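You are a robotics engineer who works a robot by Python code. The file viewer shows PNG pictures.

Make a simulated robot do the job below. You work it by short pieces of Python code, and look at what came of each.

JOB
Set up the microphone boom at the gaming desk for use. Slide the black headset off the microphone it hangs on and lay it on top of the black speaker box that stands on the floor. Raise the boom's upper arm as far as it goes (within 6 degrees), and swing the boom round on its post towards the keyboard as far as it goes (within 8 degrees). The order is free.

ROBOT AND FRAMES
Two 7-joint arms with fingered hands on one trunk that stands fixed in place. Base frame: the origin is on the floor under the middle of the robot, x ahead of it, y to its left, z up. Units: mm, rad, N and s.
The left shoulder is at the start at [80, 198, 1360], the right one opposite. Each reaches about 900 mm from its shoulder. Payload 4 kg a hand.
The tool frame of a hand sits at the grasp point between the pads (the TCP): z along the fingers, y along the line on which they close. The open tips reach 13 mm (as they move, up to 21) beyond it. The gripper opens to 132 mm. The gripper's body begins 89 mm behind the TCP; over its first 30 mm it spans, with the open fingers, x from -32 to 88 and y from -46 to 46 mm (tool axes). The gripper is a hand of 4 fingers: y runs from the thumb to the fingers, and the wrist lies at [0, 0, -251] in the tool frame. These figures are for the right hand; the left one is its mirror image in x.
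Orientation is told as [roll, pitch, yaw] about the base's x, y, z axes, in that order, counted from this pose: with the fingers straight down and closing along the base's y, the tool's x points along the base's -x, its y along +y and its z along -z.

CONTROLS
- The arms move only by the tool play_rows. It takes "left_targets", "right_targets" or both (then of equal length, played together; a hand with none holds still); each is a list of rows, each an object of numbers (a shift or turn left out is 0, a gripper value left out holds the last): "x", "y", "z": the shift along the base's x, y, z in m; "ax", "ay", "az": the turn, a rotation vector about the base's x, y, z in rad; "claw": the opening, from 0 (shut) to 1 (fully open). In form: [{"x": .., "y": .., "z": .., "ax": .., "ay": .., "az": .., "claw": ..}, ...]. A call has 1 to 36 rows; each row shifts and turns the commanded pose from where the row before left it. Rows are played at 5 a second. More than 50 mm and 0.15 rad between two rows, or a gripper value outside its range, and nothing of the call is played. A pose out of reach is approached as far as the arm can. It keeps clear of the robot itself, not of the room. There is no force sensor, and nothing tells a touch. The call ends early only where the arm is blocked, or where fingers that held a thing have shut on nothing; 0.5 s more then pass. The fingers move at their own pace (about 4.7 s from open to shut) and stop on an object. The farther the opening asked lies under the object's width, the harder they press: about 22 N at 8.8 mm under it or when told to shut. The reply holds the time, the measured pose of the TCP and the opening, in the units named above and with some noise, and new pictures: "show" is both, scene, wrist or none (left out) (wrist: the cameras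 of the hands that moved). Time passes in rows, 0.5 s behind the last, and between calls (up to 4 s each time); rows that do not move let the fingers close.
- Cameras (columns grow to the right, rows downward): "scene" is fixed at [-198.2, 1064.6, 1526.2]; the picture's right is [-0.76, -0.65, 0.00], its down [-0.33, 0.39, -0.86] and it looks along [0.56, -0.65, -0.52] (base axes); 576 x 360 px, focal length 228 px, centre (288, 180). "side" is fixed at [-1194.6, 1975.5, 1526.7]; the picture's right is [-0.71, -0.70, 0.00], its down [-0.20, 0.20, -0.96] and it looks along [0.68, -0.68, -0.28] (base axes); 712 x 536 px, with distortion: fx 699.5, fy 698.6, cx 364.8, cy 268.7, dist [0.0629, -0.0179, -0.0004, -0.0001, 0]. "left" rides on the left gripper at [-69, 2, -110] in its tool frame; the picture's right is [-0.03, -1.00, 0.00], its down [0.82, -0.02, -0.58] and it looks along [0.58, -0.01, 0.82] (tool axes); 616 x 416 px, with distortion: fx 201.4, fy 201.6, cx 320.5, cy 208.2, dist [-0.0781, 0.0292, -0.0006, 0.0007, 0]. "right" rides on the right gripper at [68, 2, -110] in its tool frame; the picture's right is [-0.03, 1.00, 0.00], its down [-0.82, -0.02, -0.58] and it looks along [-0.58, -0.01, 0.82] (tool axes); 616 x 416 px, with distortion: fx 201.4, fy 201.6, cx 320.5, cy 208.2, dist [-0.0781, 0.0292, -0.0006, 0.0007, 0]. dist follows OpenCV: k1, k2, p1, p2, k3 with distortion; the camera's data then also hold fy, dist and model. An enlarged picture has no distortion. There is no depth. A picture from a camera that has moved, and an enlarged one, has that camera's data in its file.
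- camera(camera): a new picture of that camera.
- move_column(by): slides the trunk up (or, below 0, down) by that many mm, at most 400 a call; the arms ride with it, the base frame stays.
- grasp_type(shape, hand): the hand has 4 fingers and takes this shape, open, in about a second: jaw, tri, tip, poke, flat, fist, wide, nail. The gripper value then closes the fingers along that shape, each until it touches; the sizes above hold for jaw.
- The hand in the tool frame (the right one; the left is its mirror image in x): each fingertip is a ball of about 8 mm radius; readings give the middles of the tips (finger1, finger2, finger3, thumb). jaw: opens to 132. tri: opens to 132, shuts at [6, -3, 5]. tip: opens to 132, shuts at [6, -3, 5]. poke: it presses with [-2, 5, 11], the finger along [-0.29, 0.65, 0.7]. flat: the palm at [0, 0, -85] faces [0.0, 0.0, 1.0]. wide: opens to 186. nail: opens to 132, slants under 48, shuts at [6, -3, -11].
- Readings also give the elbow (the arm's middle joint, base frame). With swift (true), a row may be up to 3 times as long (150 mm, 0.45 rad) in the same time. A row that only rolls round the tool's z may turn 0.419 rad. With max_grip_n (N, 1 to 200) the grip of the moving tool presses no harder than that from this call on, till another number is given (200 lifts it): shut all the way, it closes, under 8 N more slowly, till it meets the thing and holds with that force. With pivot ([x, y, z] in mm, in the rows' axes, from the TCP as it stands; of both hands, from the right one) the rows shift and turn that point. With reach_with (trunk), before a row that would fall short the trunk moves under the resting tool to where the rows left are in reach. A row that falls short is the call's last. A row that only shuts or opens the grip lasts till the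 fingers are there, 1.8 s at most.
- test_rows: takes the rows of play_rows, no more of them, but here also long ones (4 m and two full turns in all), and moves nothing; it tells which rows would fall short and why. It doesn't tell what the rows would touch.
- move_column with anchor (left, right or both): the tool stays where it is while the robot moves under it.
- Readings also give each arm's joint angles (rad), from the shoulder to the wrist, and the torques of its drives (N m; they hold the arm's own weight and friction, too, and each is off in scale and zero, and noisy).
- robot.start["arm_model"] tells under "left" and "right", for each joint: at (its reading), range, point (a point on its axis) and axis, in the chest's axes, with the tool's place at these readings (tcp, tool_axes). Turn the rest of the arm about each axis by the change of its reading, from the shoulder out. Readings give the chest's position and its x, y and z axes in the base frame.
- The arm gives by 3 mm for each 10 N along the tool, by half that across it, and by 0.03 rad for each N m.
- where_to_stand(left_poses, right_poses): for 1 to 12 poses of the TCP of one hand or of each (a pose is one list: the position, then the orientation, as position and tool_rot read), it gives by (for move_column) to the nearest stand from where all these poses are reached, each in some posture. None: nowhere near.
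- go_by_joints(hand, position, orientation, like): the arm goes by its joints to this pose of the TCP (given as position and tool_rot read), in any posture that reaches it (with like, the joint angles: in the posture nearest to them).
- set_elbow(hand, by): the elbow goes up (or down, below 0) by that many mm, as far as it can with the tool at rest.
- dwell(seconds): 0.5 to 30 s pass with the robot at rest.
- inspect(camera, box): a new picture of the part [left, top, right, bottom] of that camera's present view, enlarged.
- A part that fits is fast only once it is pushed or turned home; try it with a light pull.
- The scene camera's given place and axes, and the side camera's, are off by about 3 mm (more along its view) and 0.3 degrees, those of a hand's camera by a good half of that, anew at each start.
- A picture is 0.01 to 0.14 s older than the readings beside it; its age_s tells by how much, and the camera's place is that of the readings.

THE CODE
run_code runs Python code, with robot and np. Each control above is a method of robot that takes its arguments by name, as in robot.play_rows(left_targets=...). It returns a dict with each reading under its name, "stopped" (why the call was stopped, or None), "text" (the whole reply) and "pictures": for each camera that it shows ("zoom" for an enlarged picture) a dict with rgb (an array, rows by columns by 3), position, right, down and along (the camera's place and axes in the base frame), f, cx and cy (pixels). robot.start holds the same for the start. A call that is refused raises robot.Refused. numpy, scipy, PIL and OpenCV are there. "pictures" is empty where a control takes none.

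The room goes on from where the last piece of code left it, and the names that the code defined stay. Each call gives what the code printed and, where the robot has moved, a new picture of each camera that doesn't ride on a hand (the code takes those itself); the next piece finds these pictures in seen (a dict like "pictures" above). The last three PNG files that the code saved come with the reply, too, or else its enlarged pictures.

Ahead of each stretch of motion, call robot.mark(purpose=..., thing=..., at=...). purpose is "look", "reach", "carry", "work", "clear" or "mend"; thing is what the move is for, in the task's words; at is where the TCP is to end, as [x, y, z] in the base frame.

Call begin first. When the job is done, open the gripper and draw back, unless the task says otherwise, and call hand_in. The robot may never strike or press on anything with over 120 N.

Request:
begin()

```text
The code runs in /workdir/runs/start0.
time: 0.0
left_position: [663.3, 48.2, 1298.5]
left_tool_rot: [0.0, 0.001, 0.001]
left_gripper_width: 131.8
left_shape: jaw
left_fingertips: [[-18.0, 74.2, 4.8], [18.4, 73.5, 4.6], [17.3, -73.7, 4.4], [-17.5, -73.7, 4.9]]
left_joint angles: [-0.251, 1.487, 0.475, 0.087, 1.895, 2.808, -2.566]
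left_joint torques: [1.24, 21.18, 11.97, 6.32, 0.0, -0.22, 0.01]
left_elbow: [380.6, 121.0, 1443.0]
right_position: [680.5, -198.0, 1104.1]
right_tool_rot: [0.0, 0.0, 0.0]
right_gripper_width: 131.8
right_shape: jaw
right_fingertips: [[18.1, 74.0, 3.9], [-17.2, 73.8, 4.9], [-18.1, -74.2, 5.6], [18.6, -74.3, 4.6]]
right_joint angles: [0.0, 0.913, 0.464, 0.634, 2.005, 2.684, 0.436]
right_joint torques: [-0.92, 16.61, 18.43, 7.15, -0.22, 0.13, -0.01]
right_elbow: [388.4, -195.9, 1258.5]
trunk travel left (down, up): [-769.0, 71.0]
chest position: [6.5, -0.3, 1359.9]
chest axes: [[1.0, 0.0, -0.0041], [0.0, 1.0, 0.0005], [0.0041, -0.0005, 1.0]]
at 0 s; pictures: scene, side
```

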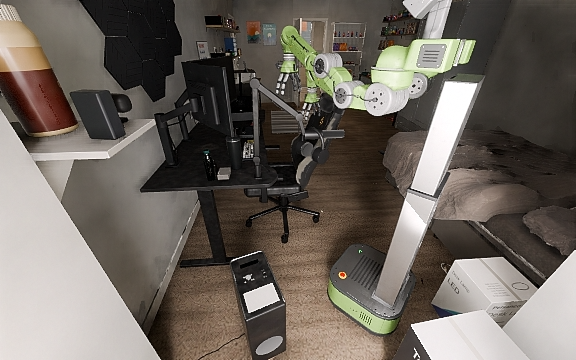

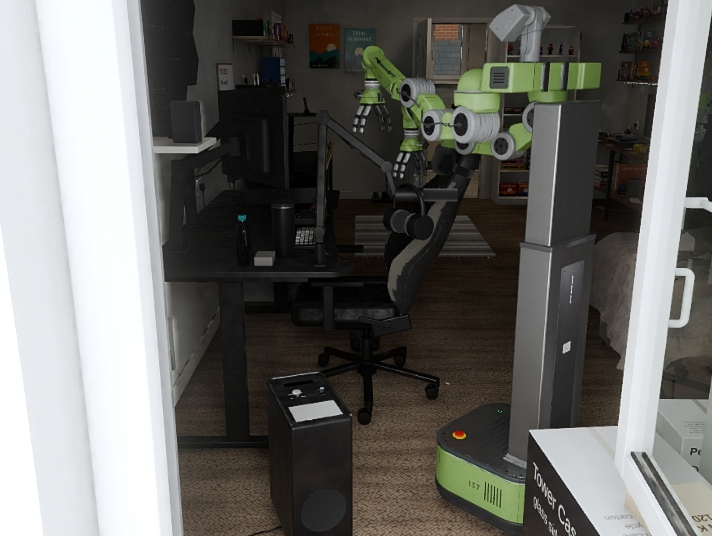

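```python
import json
from PIL import Image
print(robot.start.keys())
print(robot.start['arm_model'])
def save(p,name,gamma=1.0,scale=1):
    a=p['rgb'].astype(float)/255
    a=(a**gamma*255).astype(np.uint8)
    im=Image.fromarray(a)
    if scale!=1: im=im.resize((int(im.width*scale),int(im.height*scale)),Image.LANCZOS)
    im.save(name)
def meta(p): return {k:v for k,v in p.items() if k!='rgb'}
r=robot.inspect(camera='scene',box=[220,60,364,190]); z1=r['pictures']['zoom']; print(meta(z1),z1['rgb'].shape)
r=robot.inspect(camera='side',box=[290,90,480,280]); z2=r['pictures']['zoom']; print(meta(z2),z2['rgb'].shape)
save(z1,'a.png',0.55); save(z2,'b.png',0.55)
```

```text
dict_keys(['stopped', 'text', 'time', 'left_position', 'left_tool_rot', 'left_gripper_width', 'left_shape', 'left_fingertips', 'left_joint angles', 'left_joint torques', 'left_elbow', 'right_position', 'right_tool_rot', 'right_gripper_width', 'right_shape', 'right_fingertips', 'right_joint angles', 'right_joint torques', 'right_elbow', 'trunk travel left (down, up)', 'chest position', 'chest axes', 'pictures', 'arm_model'])
{'left': {'at': [-0.25203, 1.48737, 0.4749, 0.08727, 1.89508, 2.80771, -2.56476], 'range': [[-1.8675, 1.8675], [-1.15192, 2.16421], [-0.45379, 1.65806], [0.03491, 2.56563], [-2.86234, 2.86234], [-2.86234, 2.86234], [-3.00197, 3.00197]], 'point': [[74.1, 198.3, 100.4], [74.5, 198.2, 0.3], [236.6, 156.5, -13.0], [373.2, 121.3, 85.0], [473.2, 95.5, 98.4], [651.1, 49.7, 194.7], [651.6, 49.6, 124.8]], 'axis': [[-0.0041, 0.0005, 1.0], [-0.2493, -0.9684, -0.0005], [-0.2493, -0.9684, -0.0005], [-0.2493, -0.9684, -0.0005], [-0.8577, 0.221, -0.4643], [-0.7294, 0.4724, 0.4949], [-0.0069, 0.0005, 1.0]], 'slides': [False, False, False, False, False, False, False], 'tcp': [652.9, 49.6, -56.6], 'tool_axes':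 [[-1.0, -0.0002, -0.0069], [-0.0002, 1.0, -0.0005], [0.0069, -0.0005, -1.0]]}, 'right': {'at': [-0.00017, 0.91281, 0.46513, 0.63373, 2.00626, 2.68467, 0.43616], 'range': [[-1.8675, 1.8675], [-1.15192, 2.16421], [-0.45379, 1.65806], [0.03491, 2.56563], [-2.86234, 2.86234], [-2.86234, 2.86234], [-3.00197, 3.00197]], 'point': [[74.1, -196.8, 100.6], [74.5, -196.8, 0.6], [207.8, -196.9, -101.6], [379.5, -196.8, -97.7], [483.1, -196.8, -88.2], [670.4, -196.7, 1.1], [671.0, -196.8, -68.9]], 'axis': [[0.0041, -0.0005, -1.0], [0.0001, -1.0, 0.0005], [0.0001, -1.0, 0.0005], [0.0001, -1.0, 0.0005], [0.9026, 0.0004, 0.4304], [0.7893, 0.3651, -0.4936], [0.0085, -0.0003, -1.0]], 'slides': [False, False, False, False, False, False, False], 'tcp': [672.5, -196.8, -250.3], 'tool_axes': [[-1.0, 0.0007, -0.0085], [0.0007, 1.0, -0.0003], [0.0085, -0.0003, -1.0]]}}
{'position': array([-198.2, 1064.6, 1526.2]), 'right': array([-0.7613, -0.6484,  0.    ]), 'down': array([-0.3345,  0.3927, -0.8567]), 'along': array([ 0.5555, -0.6522, -0.5158]), 'f': 632.6, 'cx': 276.9, 'cy': 332.3, 'age_s': 0.021} (360, 576, 3)
{'position': array([-1194.6,  1975.5,  1526.7]), 'right': array([-0.7102, -0.704 ,  0.    ]), 'down': array([-0.1955,  0.1972, -0.9607]), 'along': array([ 0.6763, -0.6823, -0.2777]), 'f': 1990.1, 'cx': 298.7, 'cy': 506.6, 'age_s': 0.053} (539, 712, 3)
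at 0 s; pictures: a.png, b.png
```

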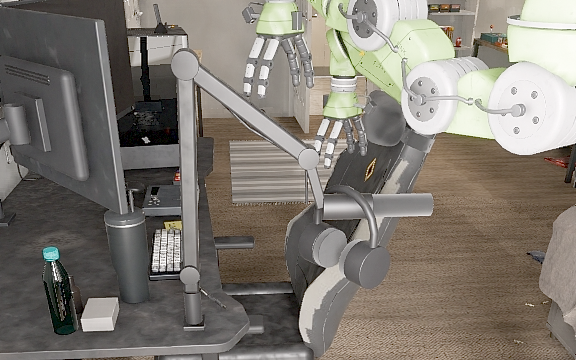

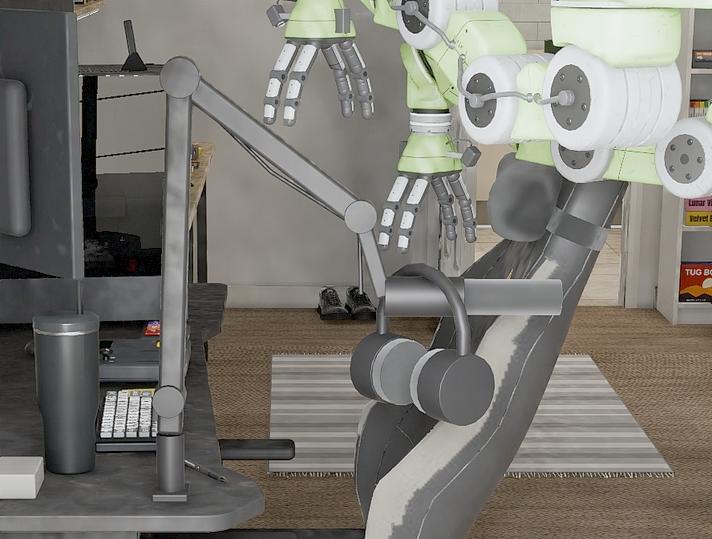

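```python
L0=robot.camera(camera='left')['pictures']['left']; R0=robot.camera(camera='right')['pictures']['right']
print(meta(L0));print(meta(R0))
save(L0,'a.png',0.6,2); save(R0,'b.png',0.6,2)
```

```text
{'position': array([ 731.5,   50. , 1407.3]), 'right': array([ 0.0263, -0.9997,  0.0017]), 'down': array([-0.8155, -0.0205,  0.5783]), 'along': array([-0.578 , -0.0165, -0.8158]), 'f': 201.4, 'cx': 320.5, 'cy': 208.2, 'fy': 201.6, 'dist': array([-0.0781,  0.0292, -0.0006,  0.0007,  0.    ]), 'model': 'radial', 'age_s': 0.041}
{'position': array([ 613.4, -195.8, 1212.9]), 'right': array([0.0269, 0.9997, 0.0017]), 'down': array([ 0.816 , -0.023 ,  0.5775]), 'along': array([ 0.5773, -0.0141, -0.8164]), 'f': 201.4, 'cx': 320.5, 'cy': 208.2, 'fy': 201.6, 'dist': array([-0.0781,  0.0292, -0.0006,  0.0007,  0.    ]), 'model': 'radial', 'age_s': 0.021}
at 0 s; pictures: a.png, b.png
```

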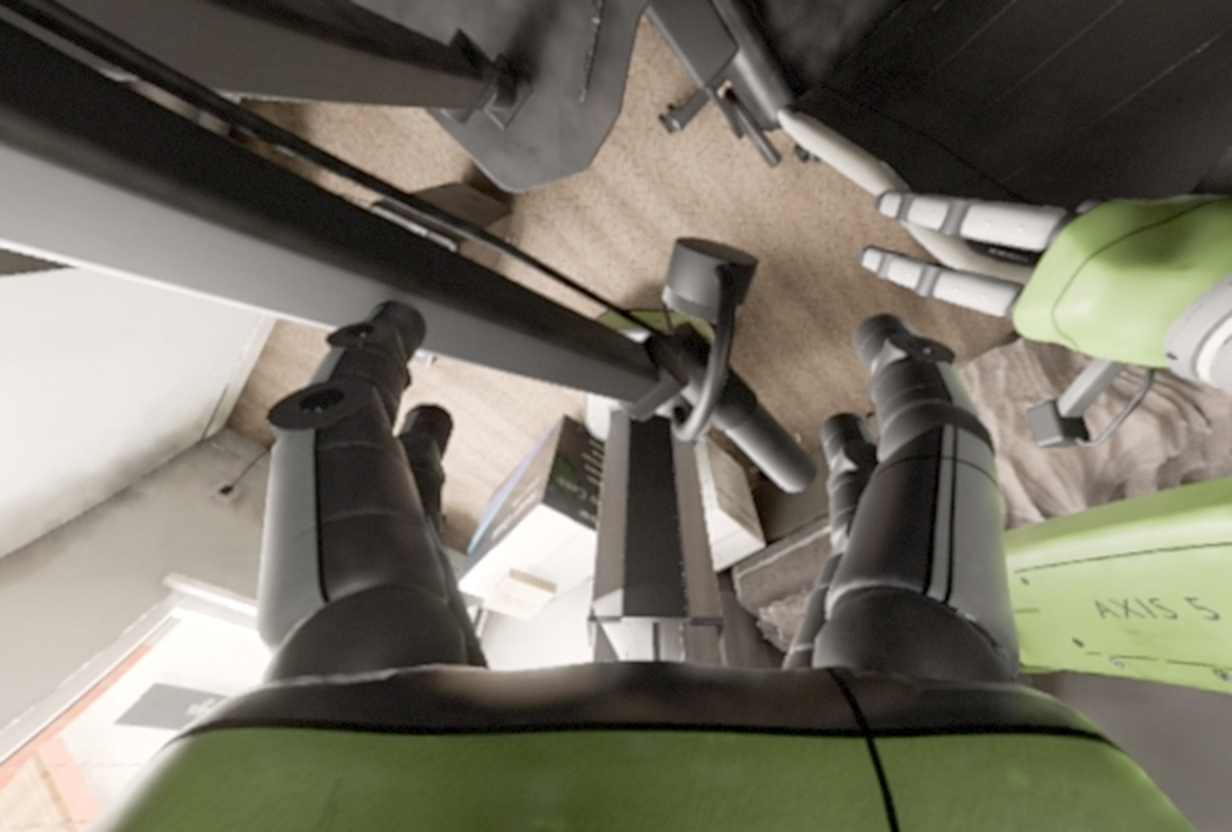

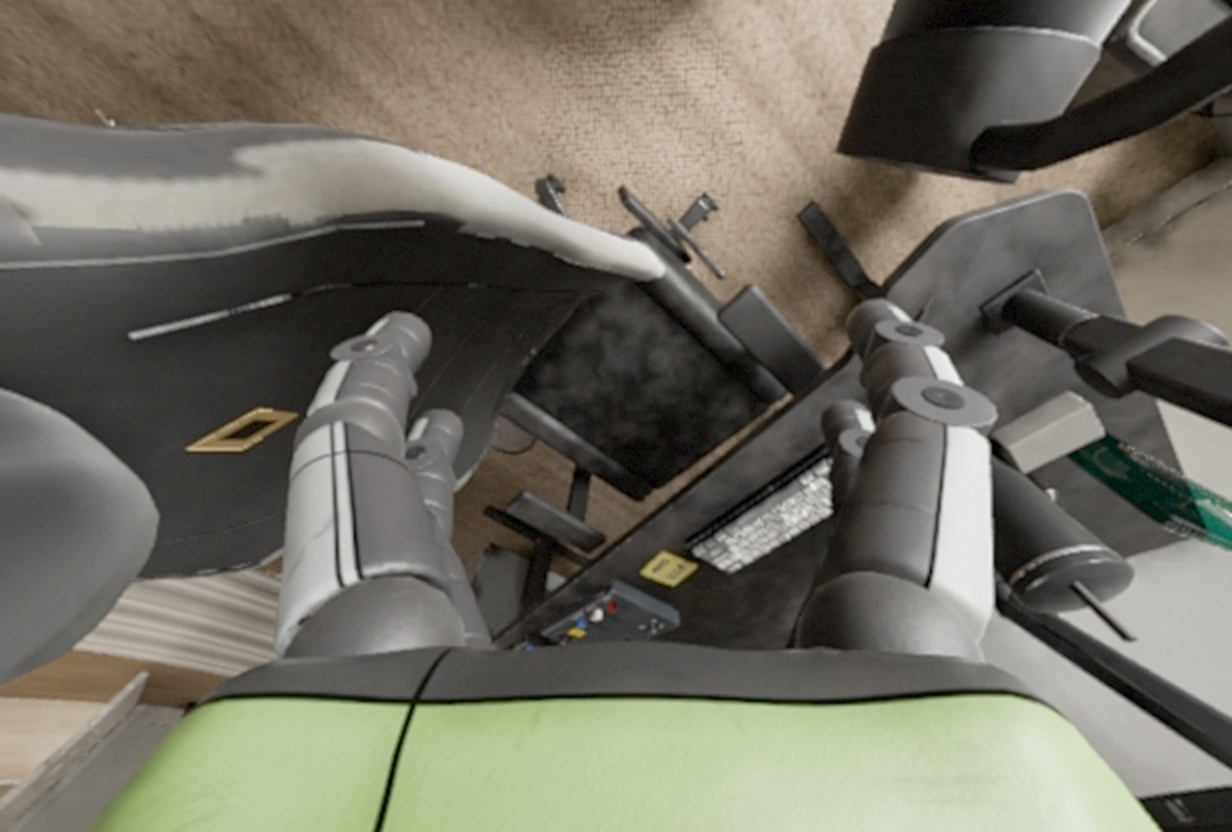

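```python
import cv2
def ray(p,u,v):
    fx=p['f']; fy=p.get('fy',fx)
    if 'dist' in p and p['dist'] is not None:
        K=np.array([[fx,0,p['cx']],[0,fy,p['cy']],[0,0,1]])
        x,y=cv2.undistortPointsIter(np.array([[[u,v]]],float),K,np.array(p['dist'],float),None,None,(cv2.TERM_CRITERIA_COUNT|cv2.TERM_CRITERIA_EPS,100,1e-9))[0,0]
    else: x=(u-p['cx'])/fx; y=(v-p['cy'])/fy
    d=np.array(p['right'])*x+np.array(p['down'])*y+np.array(p['along'])
    return np.array(p['position'],float),d/np.linalg.norm(d)
def proj(p,P):
    P=np.atleast_2d(np.array(P,float))-p['position']
    c=np.stack([P@p['right'],P@p['down'],P@p['along']],1)
    fx=p['f']; fy=p.get('fy',fx)
    K=np.array([[fx,0,p['cx']],[0,fy,p['cy']],[0,0,1]])
    d=np.array(p['dist'],float) if p.get('dist') is not None else np.zeros(5)
    return cv2.projectPoints(c,np.zeros(3),np.zeros(3),K,d)[0][:,0]
def tri(*rays):
    A=np.zeros((3,3));b=np.zeros(3)
    for o,d in rays:
        M=np.eye(3)-np.outer(d,d);A+=M;b+=M@o
    P=np.linalg.solve(A,b)
    return P.round(1),[round(float(np.linalg.norm(np.cross(P-o,d))),1) for o,d in rays]
def onz(r,z):
    o,d=r; return o+d*(z-o[2])/d[2]
def insp(c,box): return robot.inspect(camera=c,box=box)['pictures']['zoom']
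zl=insp('left',[280,105,430,255]); zs=insp('scene',[270,112,366,172]); zd=insp('side',[360,155,480,245])
for z in (zl,zs,zd): print(meta(z),z['rgb'].shape)
save(zl,'a.png',0.55,2);save(zs,'b.png',0.6,2);save(zd,'c.png',0.55,2)
```

```text
{'position': array([ 731.5,   50. , 1407.3]), 'right': array([ 0.0263, -0.9997,  0.0017]), 'down': array([-0.8155, -0.0205,  0.5783]), 'along': array([-0.578 , -0.0165, -0.8158]), 'f': 542.9, 'cx': 210.9, 'cy': 287.7, 'age_s': 0.041} (417, 616, 3)
{'position': array([-198.2, 1064.6, 1526.2]), 'right': array([-0.7613, -0.6484,  0.    ]), 'down': array([-0.3345,  0.3927, -0.8567]), 'along': array([ 0.5555, -0.6522, -0.5158]), 'f': 1370.7, 'cx': 108.0, 'cy': 408.0, 'age_s': 0.021} (360, 576, 3)
{'position': array([-1194.6,  1975.5,  1526.7]), 'right': array([-0.7102, -0.704 ,  0.    ]), 'down': array([-0.1955,  0.1972, -0.9607]), 'along': array([ 0.6763, -0.6823, -0.2777]), 'f': 4157.4, 'cx': 28.4, 'cy': 677.3, 'age_s': 0.053} (539, 712, 3)
at 0 s; pictures: a.png, b.png, c.png
```

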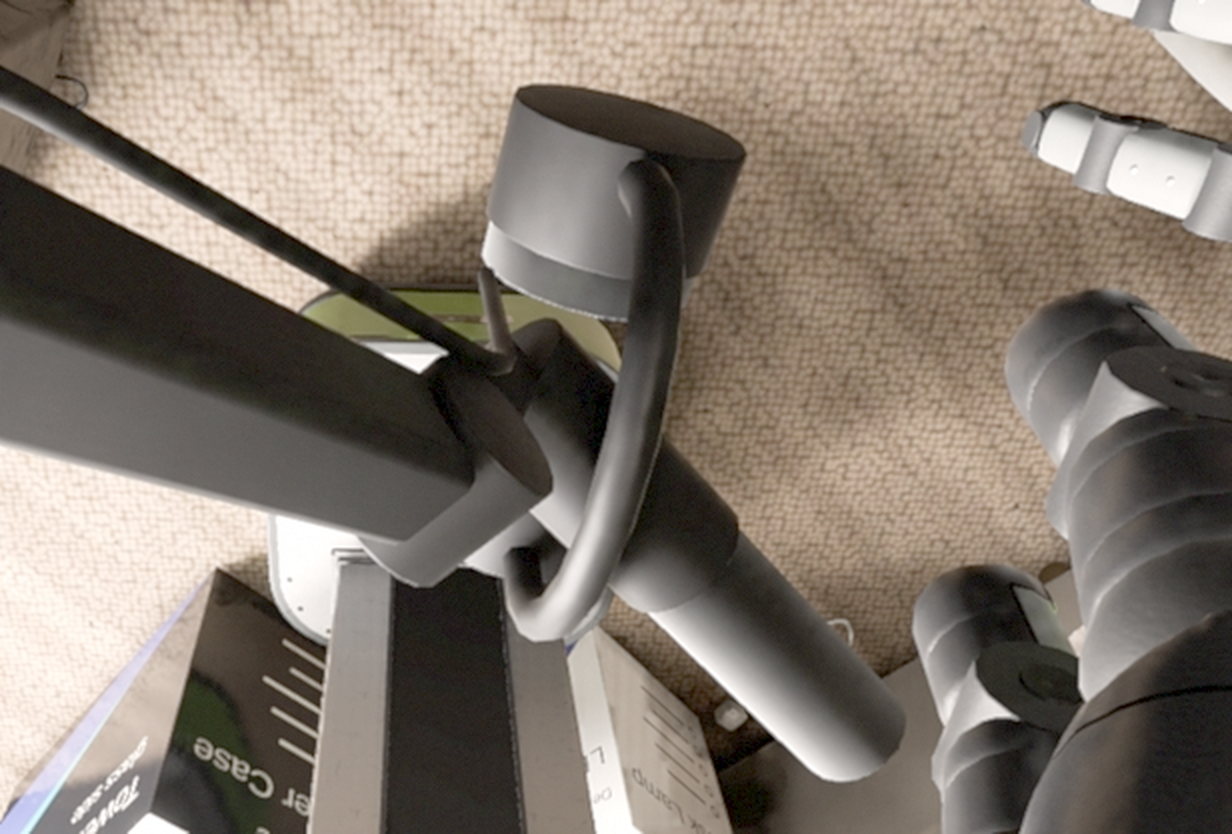

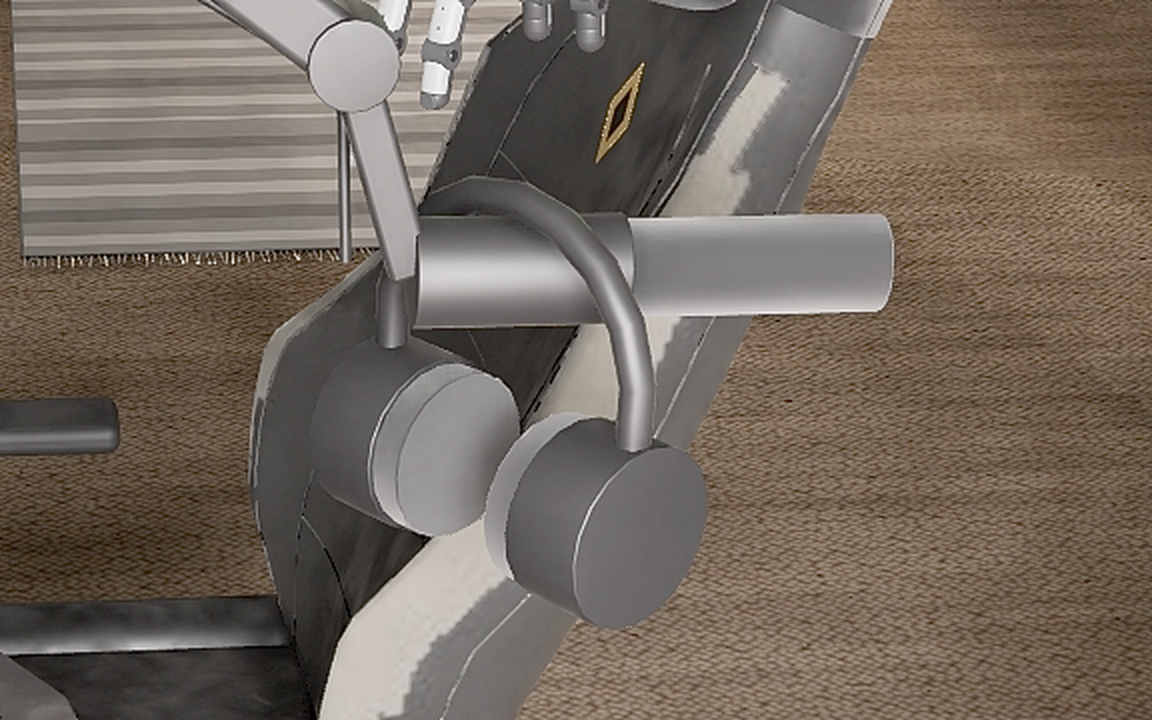

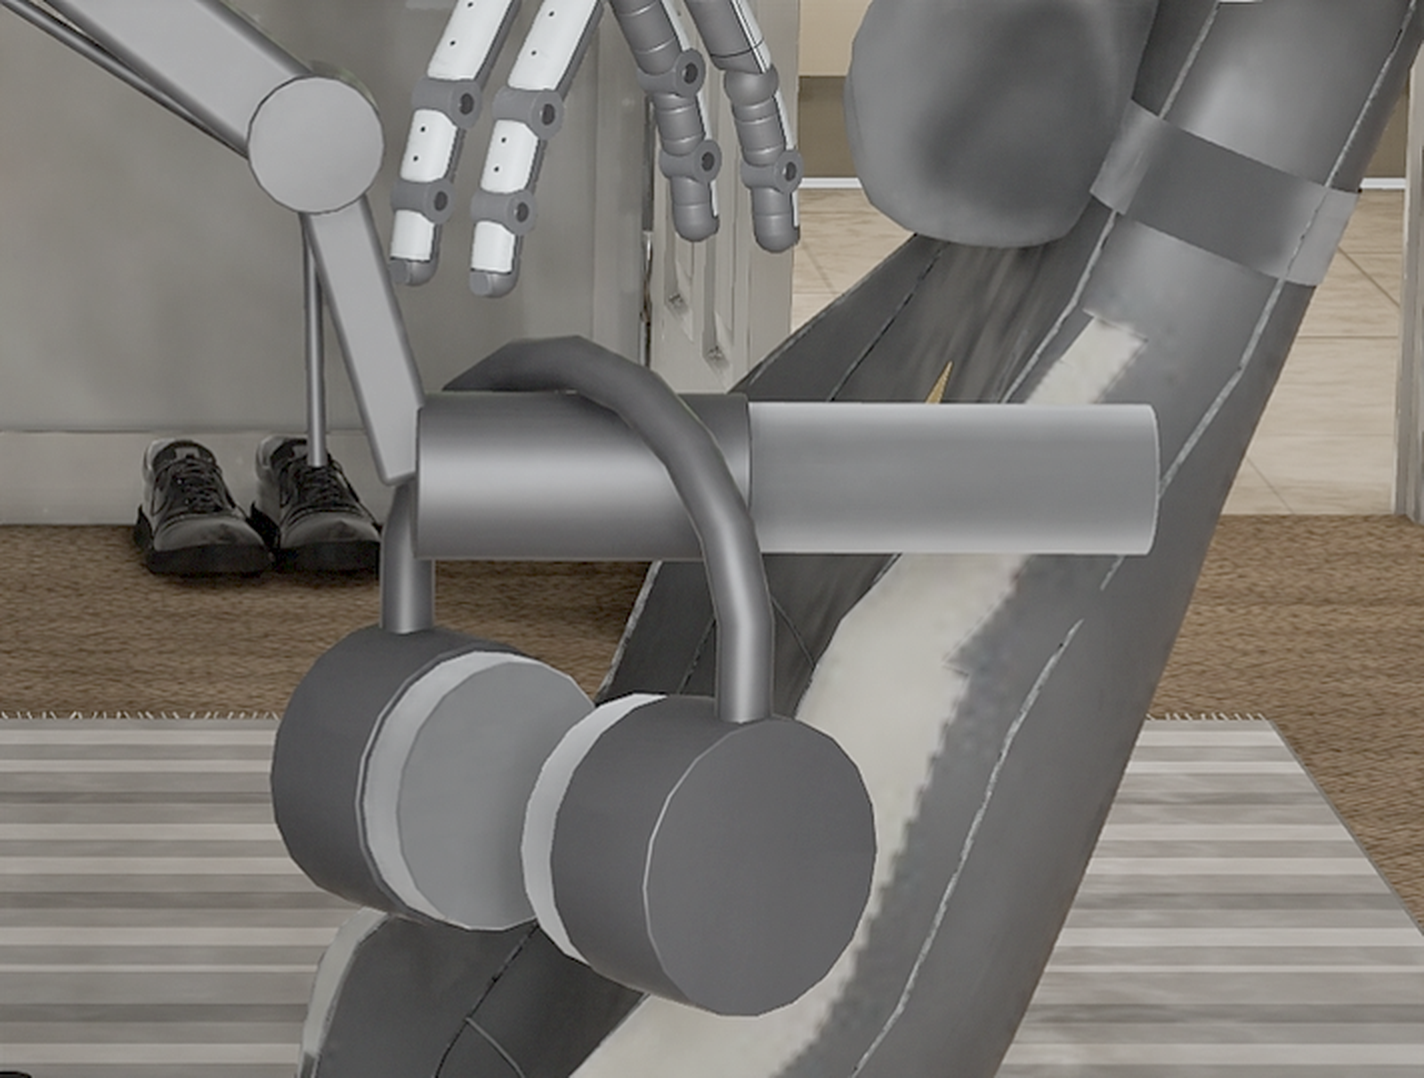

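```python
def R2(p,u,v,s=2): return ray(p,(u+0.5)/s-0.5,(v+0.5)/s-0.5)
print('tip',tri(R2(zl,856,738),R2(zs,886,262),R2(zd,1154,478)))
print('step',tri(R2(zl,675,560),R2(zs,628,266),R2(zd,750,475)))
print('root',tri(R2(zs,418,272),R2(zd,420,476)))
print('farcup att',tri(R2(zl,642,185),R2(zs,393,343),R2(zd,407,625)))
print('nearcup att',tri(R2(zl,525,560),R2(zs,634,445),R2(zd,745,715)))
print('head disc near',tri(R2(zs,353,67),R2(zd,315,145)))
print('head disc c',tri(R2(zl,455,470),R2(zs,355,60),R2(zd,316,139)))
print('nearcup face',tri(R2(zs,641,537),R2(zd,760,866)))
print('elbow face',tri(ray(z1,184,66),ray(z2,179,77)))
print('low face',tri(ray(z1,189,277),ray(z2,168,402)))
print('base',tri(ray(z1,194,323),ray(z2,171,492),R2(R0,1015,303),R2(L0,510,92)))
zb1=insp('scene',[215,235,305,360]); zb2=insp('side',[250,360,380,536]); zr=insp('right',[400,0,616,230])
save(zb1,'a.png',0.6,2);save(zb2,'b.png',0.55,2);save(zr,'c.png',0.55,2)
```

```text
tip (array([ 404.1, -147. , 1059. ]), [2.8, 6.4, 8.0])
step (array([ 495.5,  -53.8, 1059.9]), [1.1, 6.3, 6.9])
root (array([ 552. ,   42.7, 1067.1]), [6.4, 6.4])
farcup att (array([621.1, -32.2, 996. ]), [3.1, 5.6, 8.3])
nearcup att (array([451.5,  -2.8, 995.1]), [2.9, 5.3, 7.6])
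head disc near (array([ 558.8,   87.3, 1174.8]), [5.1, 5.1])
head disc c (array([ 595.8,   40.4, 1165.5]), [3.4, 5.9, 8.8])
nearcup face (array([428.6,  20.2, 956.7]), [5.6, 5.6])
elbow face (array([ 733.5,  239.3, 1348.1]), [5.5, 5.5])
low face (array([752.4, 251.2, 921.9]), [5.8, 5.8])
base (array([777.5, 221.6, 784.2]), [2.9, 9.8, 7.2, 7.7])
at 0 s; pictures: a.png, b.png, c.png
```

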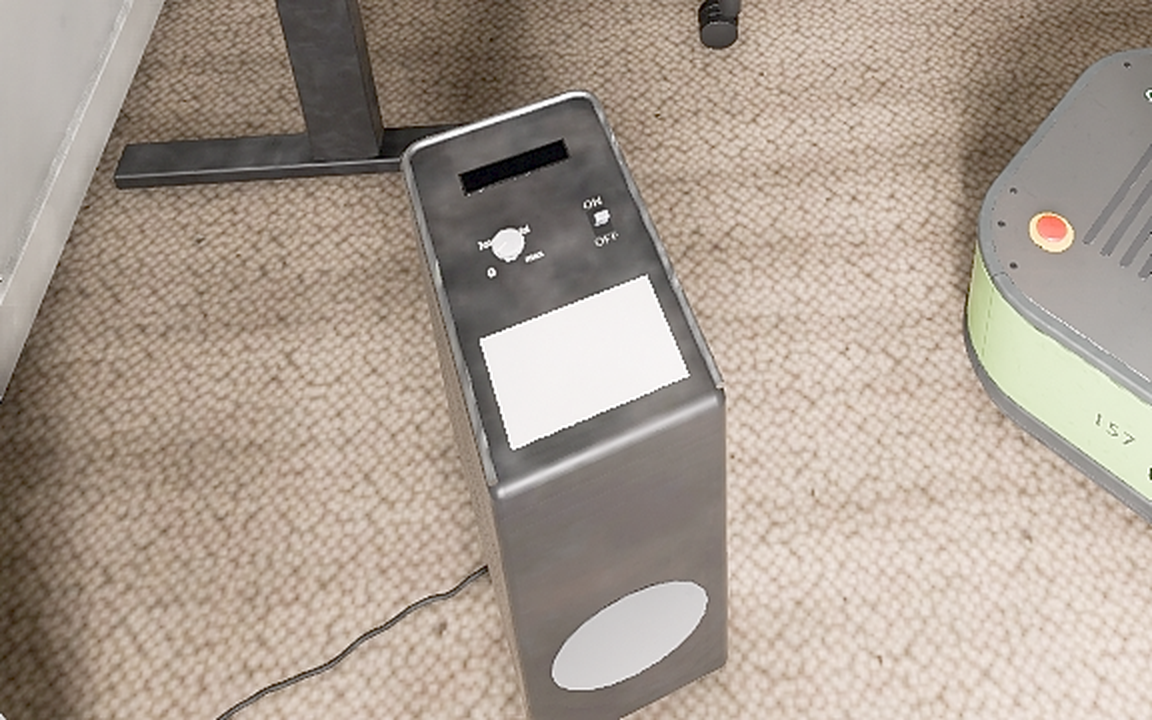

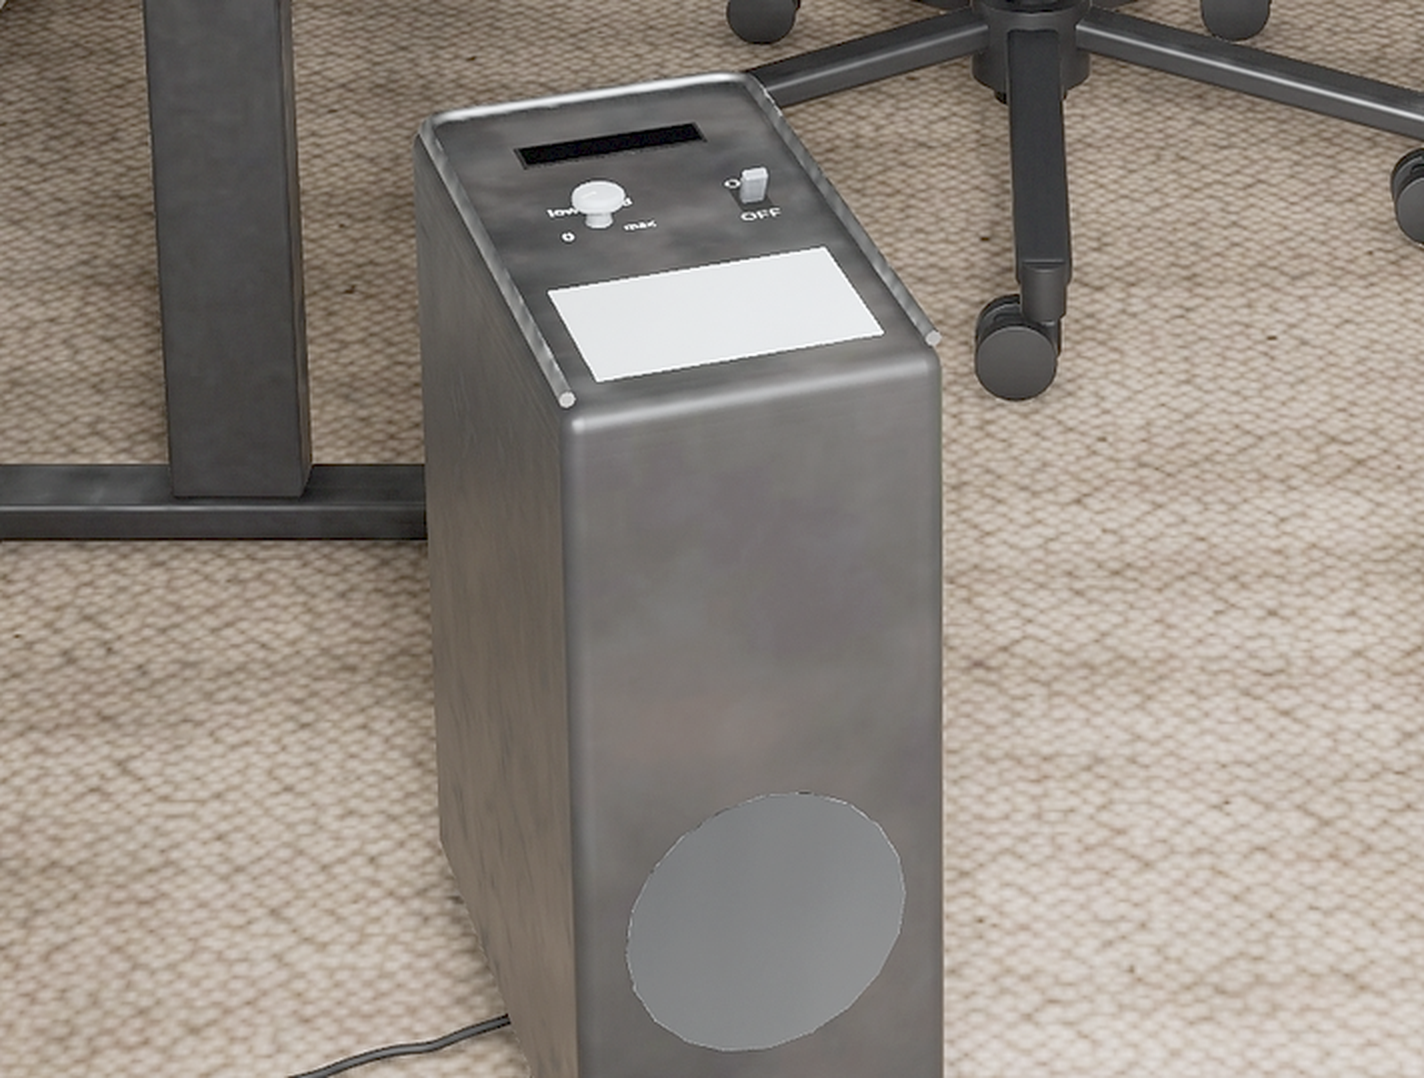

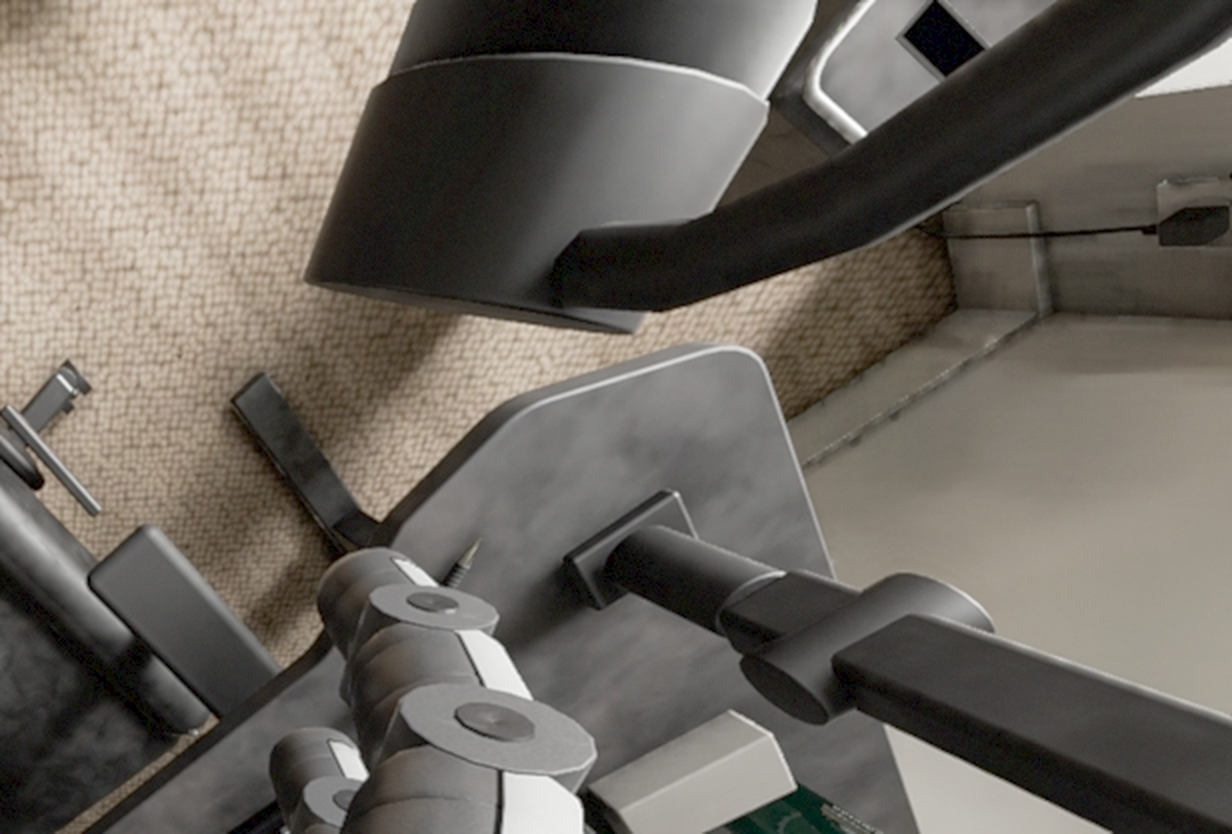

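```python
zf1=insp('scene',[268,70,328,122]); zf2=insp('side',[345,95,440,195])
st=robot.start
from scipy.spatial.transform import Rotation as Rot
R00=np.diag([-1.,1,-1])
def Rtool(rpy): return Rot.from_euler('xyz',rpy).as_matrix()@R00
def rpy_of(R): return Rot.from_matrix(R@R00.T).as_euler('xyz')
tips={}
for h in('left','right'):
    tips[h]=np.array(st[h+'_position'])+np.array(st[h+'_fingertips'])@Rtool(st[h+'_tool_rot']).T
def overlay(p,pts,name,gamma=0.6,s=2,lines=()):
    a=((p['rgb']/255.)**gamma*255).astype(np.uint8)
    a=cv2.resize(a,None,fx=s,fy=s,interpolation=cv2.INTER_CUBIC)
    if len(pts):
      for i,q in enumerate(proj(p,pts)):
        q=(q+0.5)*s-0.5
        if np.abs(q).max()<1e4:
            cv2.circle(a,(int(round(q[0])),int(round(q[1]))),3,(255,0,0),-1); cv2.putText(a,str(i),(int(q[0])+5,int(q[1])),0,0.5,(255,255,0),1)
    for ln in lines:
        ln=np.array(ln)
        ok=((ln-p['position'])@p['along'])>10
        if ok.sum()<2: continue
        q=(proj(p,ln[ok])+0.5)*s-0.5
        q=np.clip(q,-2e4,2e4)
        cv2.polylines(a,[np.round(q).astype(np.int32)],False,(0,255,255),1,cv2.LINE_AA)
    Image.fromarray(a).save(name)
allt=np.vstack([tips['left'],tips['right']]);print(allt)
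overlay(zf1,allt,'a.png',0.8);overlay(zf2,allt,'b.png',0.7)
print((proj(zf1,allt)+.5)*2-.5);print((proj(zf2,allt)+.5)*2-.5)
```

```text
[[ 681.22098202  122.41795809 1293.6820024 ]
 [ 644.82191842  121.68155866 1293.9184023 ]
 [ 646.06931729  -25.51726754 1294.1173022 ]
 [ 680.86878249  -25.48246806 1293.58250245]
 [ 662.4        -124.         1100.2       ]
 [ 697.7        -124.2        1099.2       ]
 [ 698.6        -272.2        1098.5       ]
 [ 661.9        -272.3        1099.5       ]]
[[286.54800057 320.85035612]
 [358.15958901 331.71571146]
 [594.08436047 278.17225141]
 [528.19254743 269.87996241]
 [686.160027   686.68010157]
 [626.1422316  674.6667421 ]
 [804.102353   611.65172742]
 [865.39061962 622.47933091]]
[[ 332.11147869  393.21299963]
 [ 408.96427301  399.13593486]
 [ 700.05480052  371.56649871]
 [ 628.09239404  367.11587453]
 [ 842.33059973  884.04310458]
 [ 771.94857812  876.5481933 ]
 [1026.91396172  837.1174339 ]
 [1100.27673575  844.31644802]]
at 0 s; pictures: a.png, b.png
```

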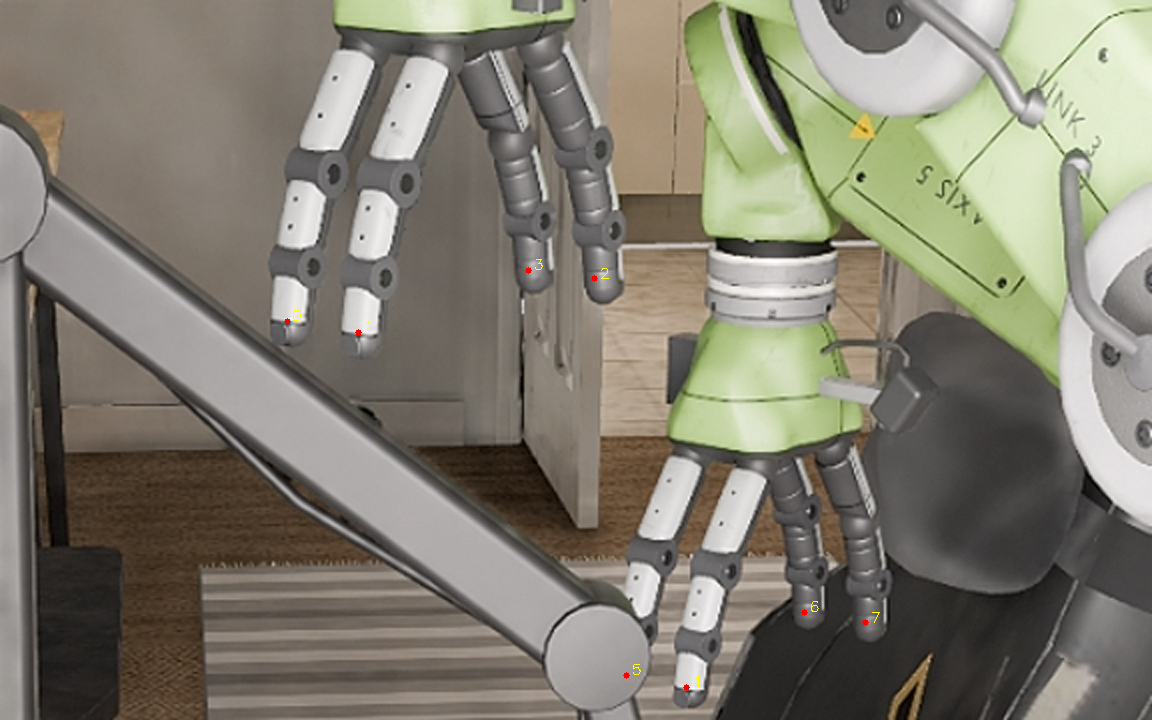

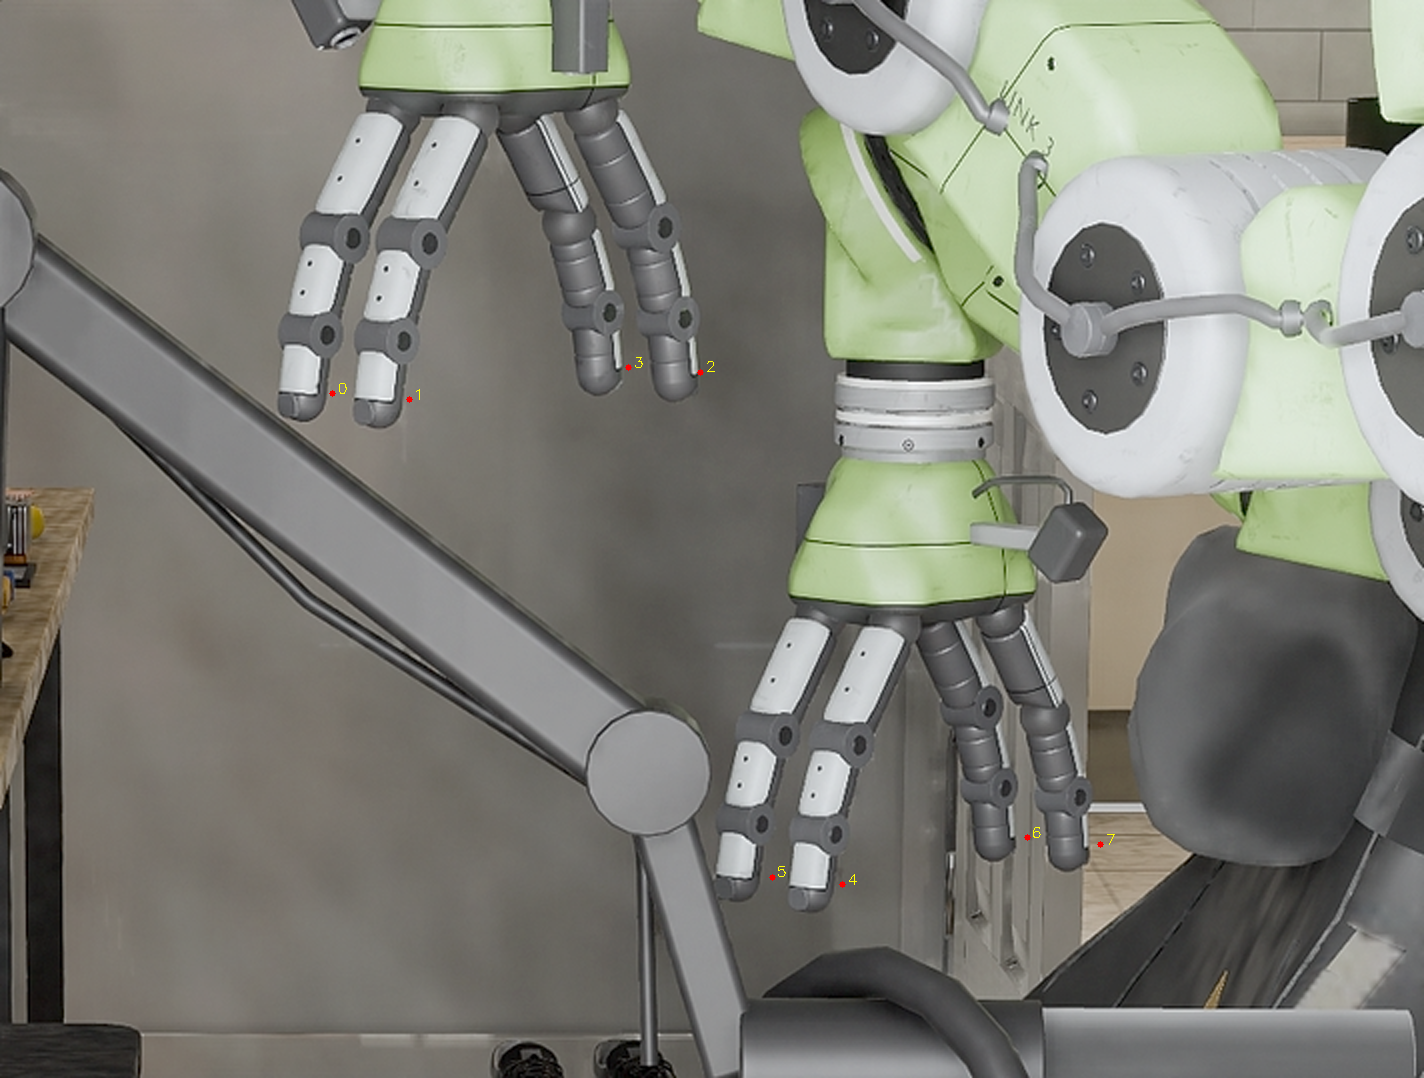

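```python
from scipy.optimize import least_squares
cams={'scene':0,'side':1,'left':2,'right':3}
corr=np.zeros((4,6))
def cam(p,name,c=None):
    c=corr[cams[name]] if c is None else c
    M=np.stack([p['right'],p['down'],p['along']],1)
    U,_,Vt=np.linalg.svd(M);M=U@Vt
    M2=M@Rot.from_rotvec(c[:3]).as_matrix()
    q=dict(p);q['position']=p['position']+M@c[3:];q['right'],q['down'],q['along']=M2.T
    return q
known=[]
for i,uv in {0:(291,326),1:(362,337),2:(603,284),3:(533,275),4:(690,690),6:(808,613),7:(870,625)}.items(): known.append((allt[i],zf1,'scene',uv))
for i,uv in {0:(302,398),1:(379,404),2:(675,379),3:(599,373),4:(809,891),5:(737,880),6:(994,842),7:(1067,850)}.items(): known.append((allt[i],zf2,'side',uv))
ties={
'lab0':[(zb1,'scene',(480,339)),(zb2,'side',(548,291))],
'lab1':[(zb1,'scene',(646,276)),(zb2,'side',(825,247))],
'lab2':[(zb1,'scene',(689,375)),(zb2,'side',(884,332))],
'lab3':[(zb1,'scene',(512,449)),(zb2,'side',(599,381))],
'slot0':[(zb1,'scene',(459,175)),(zb2,'side',(515,150))],
'slot1':[(zb1,'scene',(565,139)),(zb2,'side',(697,123)),(zr,'right',(898,38))],
'slot2':[(zb1,'scene',(569,157)),(zb2,'side',(706,140))],
'slot3':[(zb1,'scene',(465,195)),(zb2,'side',(526,168))],
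'knob':[(zb1,'scene',(507,243)),(zb2,'side',(598,194))],
'switch':[(zb1,'scene',(602,214)),(zb2,'side',(755,171))],
'railL':[(zb1,'scene',(492,482)),(zb2,'side',(567,400))],
'railR':[(zb1,'scene',(720,384)),(zb2,'side',(933,338))],
'tip':[(zl,'left',(856,738)),(zs,'scene',(886,262)),(zd,'side',(1154,478))],
'step':[(zl,'left',(675,560)),(zs,'scene',(628,266)),(zd,'side',(750,475))],
'far att':[(zl,'left',(642,185)),(zs,'scene',(393,341)),(zd,'side',(407,625)),(zr,'right',(585,270))],
'near att':[(zs,'scene',(634,443)),(zd,'side',(745,715)),(zl,'left',(525,565))],
'head face':[(zs,'scene',(353,67)),(zd,'side',(315,145))],
'nearcup face':[(zs,'scene',(641,537)),(zd,'side',(760,866))],
'elbow face':[(z1,'scene',(368.5,132.5)),(z2,'side',(358.5,154.5))],
'low face':[(z1,'scene',(378.5,554.5)),(z2,'side',(336.5,804.5))],
'base':[(z1,'scene',(388,644)),(z2,'side',(342,982)),(zr,'right',(636,550))],
}
def fit_res(x,show=False):
    C=x.reshape(4,6);res=[]
    for P,p,n,uv in known:
        o,d=R2(cam(p,n,C[cams[n]]),*uv);res+=list(np.cross(P-o,d)/1.2)
    pts={}
    for k,obs in ties.items():
        rs=[R2(cam(p,n,C[cams[n]]),*uv) for p,n,uv in obs]
        A=sum(np.eye(3)-np.outer(d,d) for o,d in rs);b=sum((np.eye(3)-np.outer(d,d))@o for o,d in rs)
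        P=np.linalg.solve(A,b);pts[k]=P
        for o,d in rs: res+=list(np.cross(P-o,d)/1.2)
        if show: print(k,P.round(1),[round(np.linalg.norm(np.cross(P-o,d)),1) for o,d in rs])
    for i in range(4):
        k=1 if i<2 else .6
        res+=list(C[i,:3]/(0.004*k))+list(C[i,3:]/(np.array([2.5,2.5,5])*k))
    return np.array(res) if not show else pts
s=least_squares(fit_res,np.zeros(24),x_scale=np.tile([.004]*3+[3]*3,4));corr=s.x.reshape(4,6);print(corr.round(4),s.cost)
PT=fit_res(s.x,True)
```

```text
[[-4.0000e-04 -1.1000e-03 -2.2000e-03  3.0970e-01 -1.2382e+00 -1.9394e+00]
 [ 3.0000e-04  4.6000e-03 -1.9000e-03 -5.4420e-01 -4.9520e-01 -2.3617e+00]
 [-6.0000e-04 -1.0000e-04  4.0000e-04  1.3580e-01  8.3570e-01 -7.5170e-01]
 [-1.3000e-03 -1.0000e-04 -1.0000e-04 -1.6430e-01  8.6040e-01 -1.0193e+00]] 13.066097163088596
lab0 [398.1 699.9 481. ] [np.float64(0.3), np.float64(0.3)]
lab1 [331.9 566.4 482. ] [np.float64(0.1), np.float64(0.1)]
lab2 [242.7 608.3 481.1] [np.float64(0.1), np.float64(0.1)]
lab3 [307.9 742.5 480.1] [np.float64(0.3), np.float64(0.3)]
slot0 [542.6 604.7 480.1] [np.float64(0.2), np.float64(0.2)]
slot1 [495.6 511.8 482. ] [np.float64(0.9), np.float64(0.8), np.float64(0.8)]
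slot2 [477.8 521.6 480. ] [np.float64(0.5), np.float64(0.5)]
slot3 [520.2 615.4 480.5] [np.float64(0.1), np.float64(0.1)]
knob [440.5 630.7 497.6] [np.float64(0.2), np.float64(0.2)]
switch [396.4 556.7 500.7] [np.float64(0.4), np.float64(0.4)]
railL [298.8 770.2 483.8] [np.float64(0.2), np.float64(0.2)]
railR [217.3 598.5 483.6] [np.float64(0.0), np.float64(0.0)]
tip [ 401.2 -150.3 1060. ] [np.float64(0.2), np.float64(0.8), np.float64(0.8)]
step [ 492.9  -56.6 1060.9] [np.float64(1.9), np.float64(1.3), np.float64(0.6)]
far att [619.  -34.9 997.5] [np.float64(0.2), np.float64(0.7), np.float64(0.3), np.float64(0.5)]
near att [447.9  -4.9 997.2] [np.float64(0.5), np.float64(0.6), np.float64(1.1)]
head face [ 579.7   55.8 1168.6] [np.float64(0.3), np.float64(0.3)]
nearcup face [438.   -1.6 950.7] [np.float64(0.2), np.float64(0.2)]
elbow face [ 726.5  240.4 1350. ] [np.float64(0.4), np.float64(0.4)]
low face [746.6 249.9 924. ] [np.float64(0.6), np.float64(0.6)]
base [771.8 223.9 790.3] [np.float64(1.3), np.float64(0.5), np.float64(1.7)]
at 0 s; pictures: none, as the robot has not moved
```

```python
zc1=insp('scene',[270,90,430,230]); zc2=insp('side',[370,120,620,340]); zc3=insp('right',[0,0,330,330])
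save(zc1,'a.png',0.6,2);save(zc2,'b.png',0.55,2);save(zc3,'c.png',0.55,2)
```

```text
at 0 s; pictures: a.png, b.png, c.png
```

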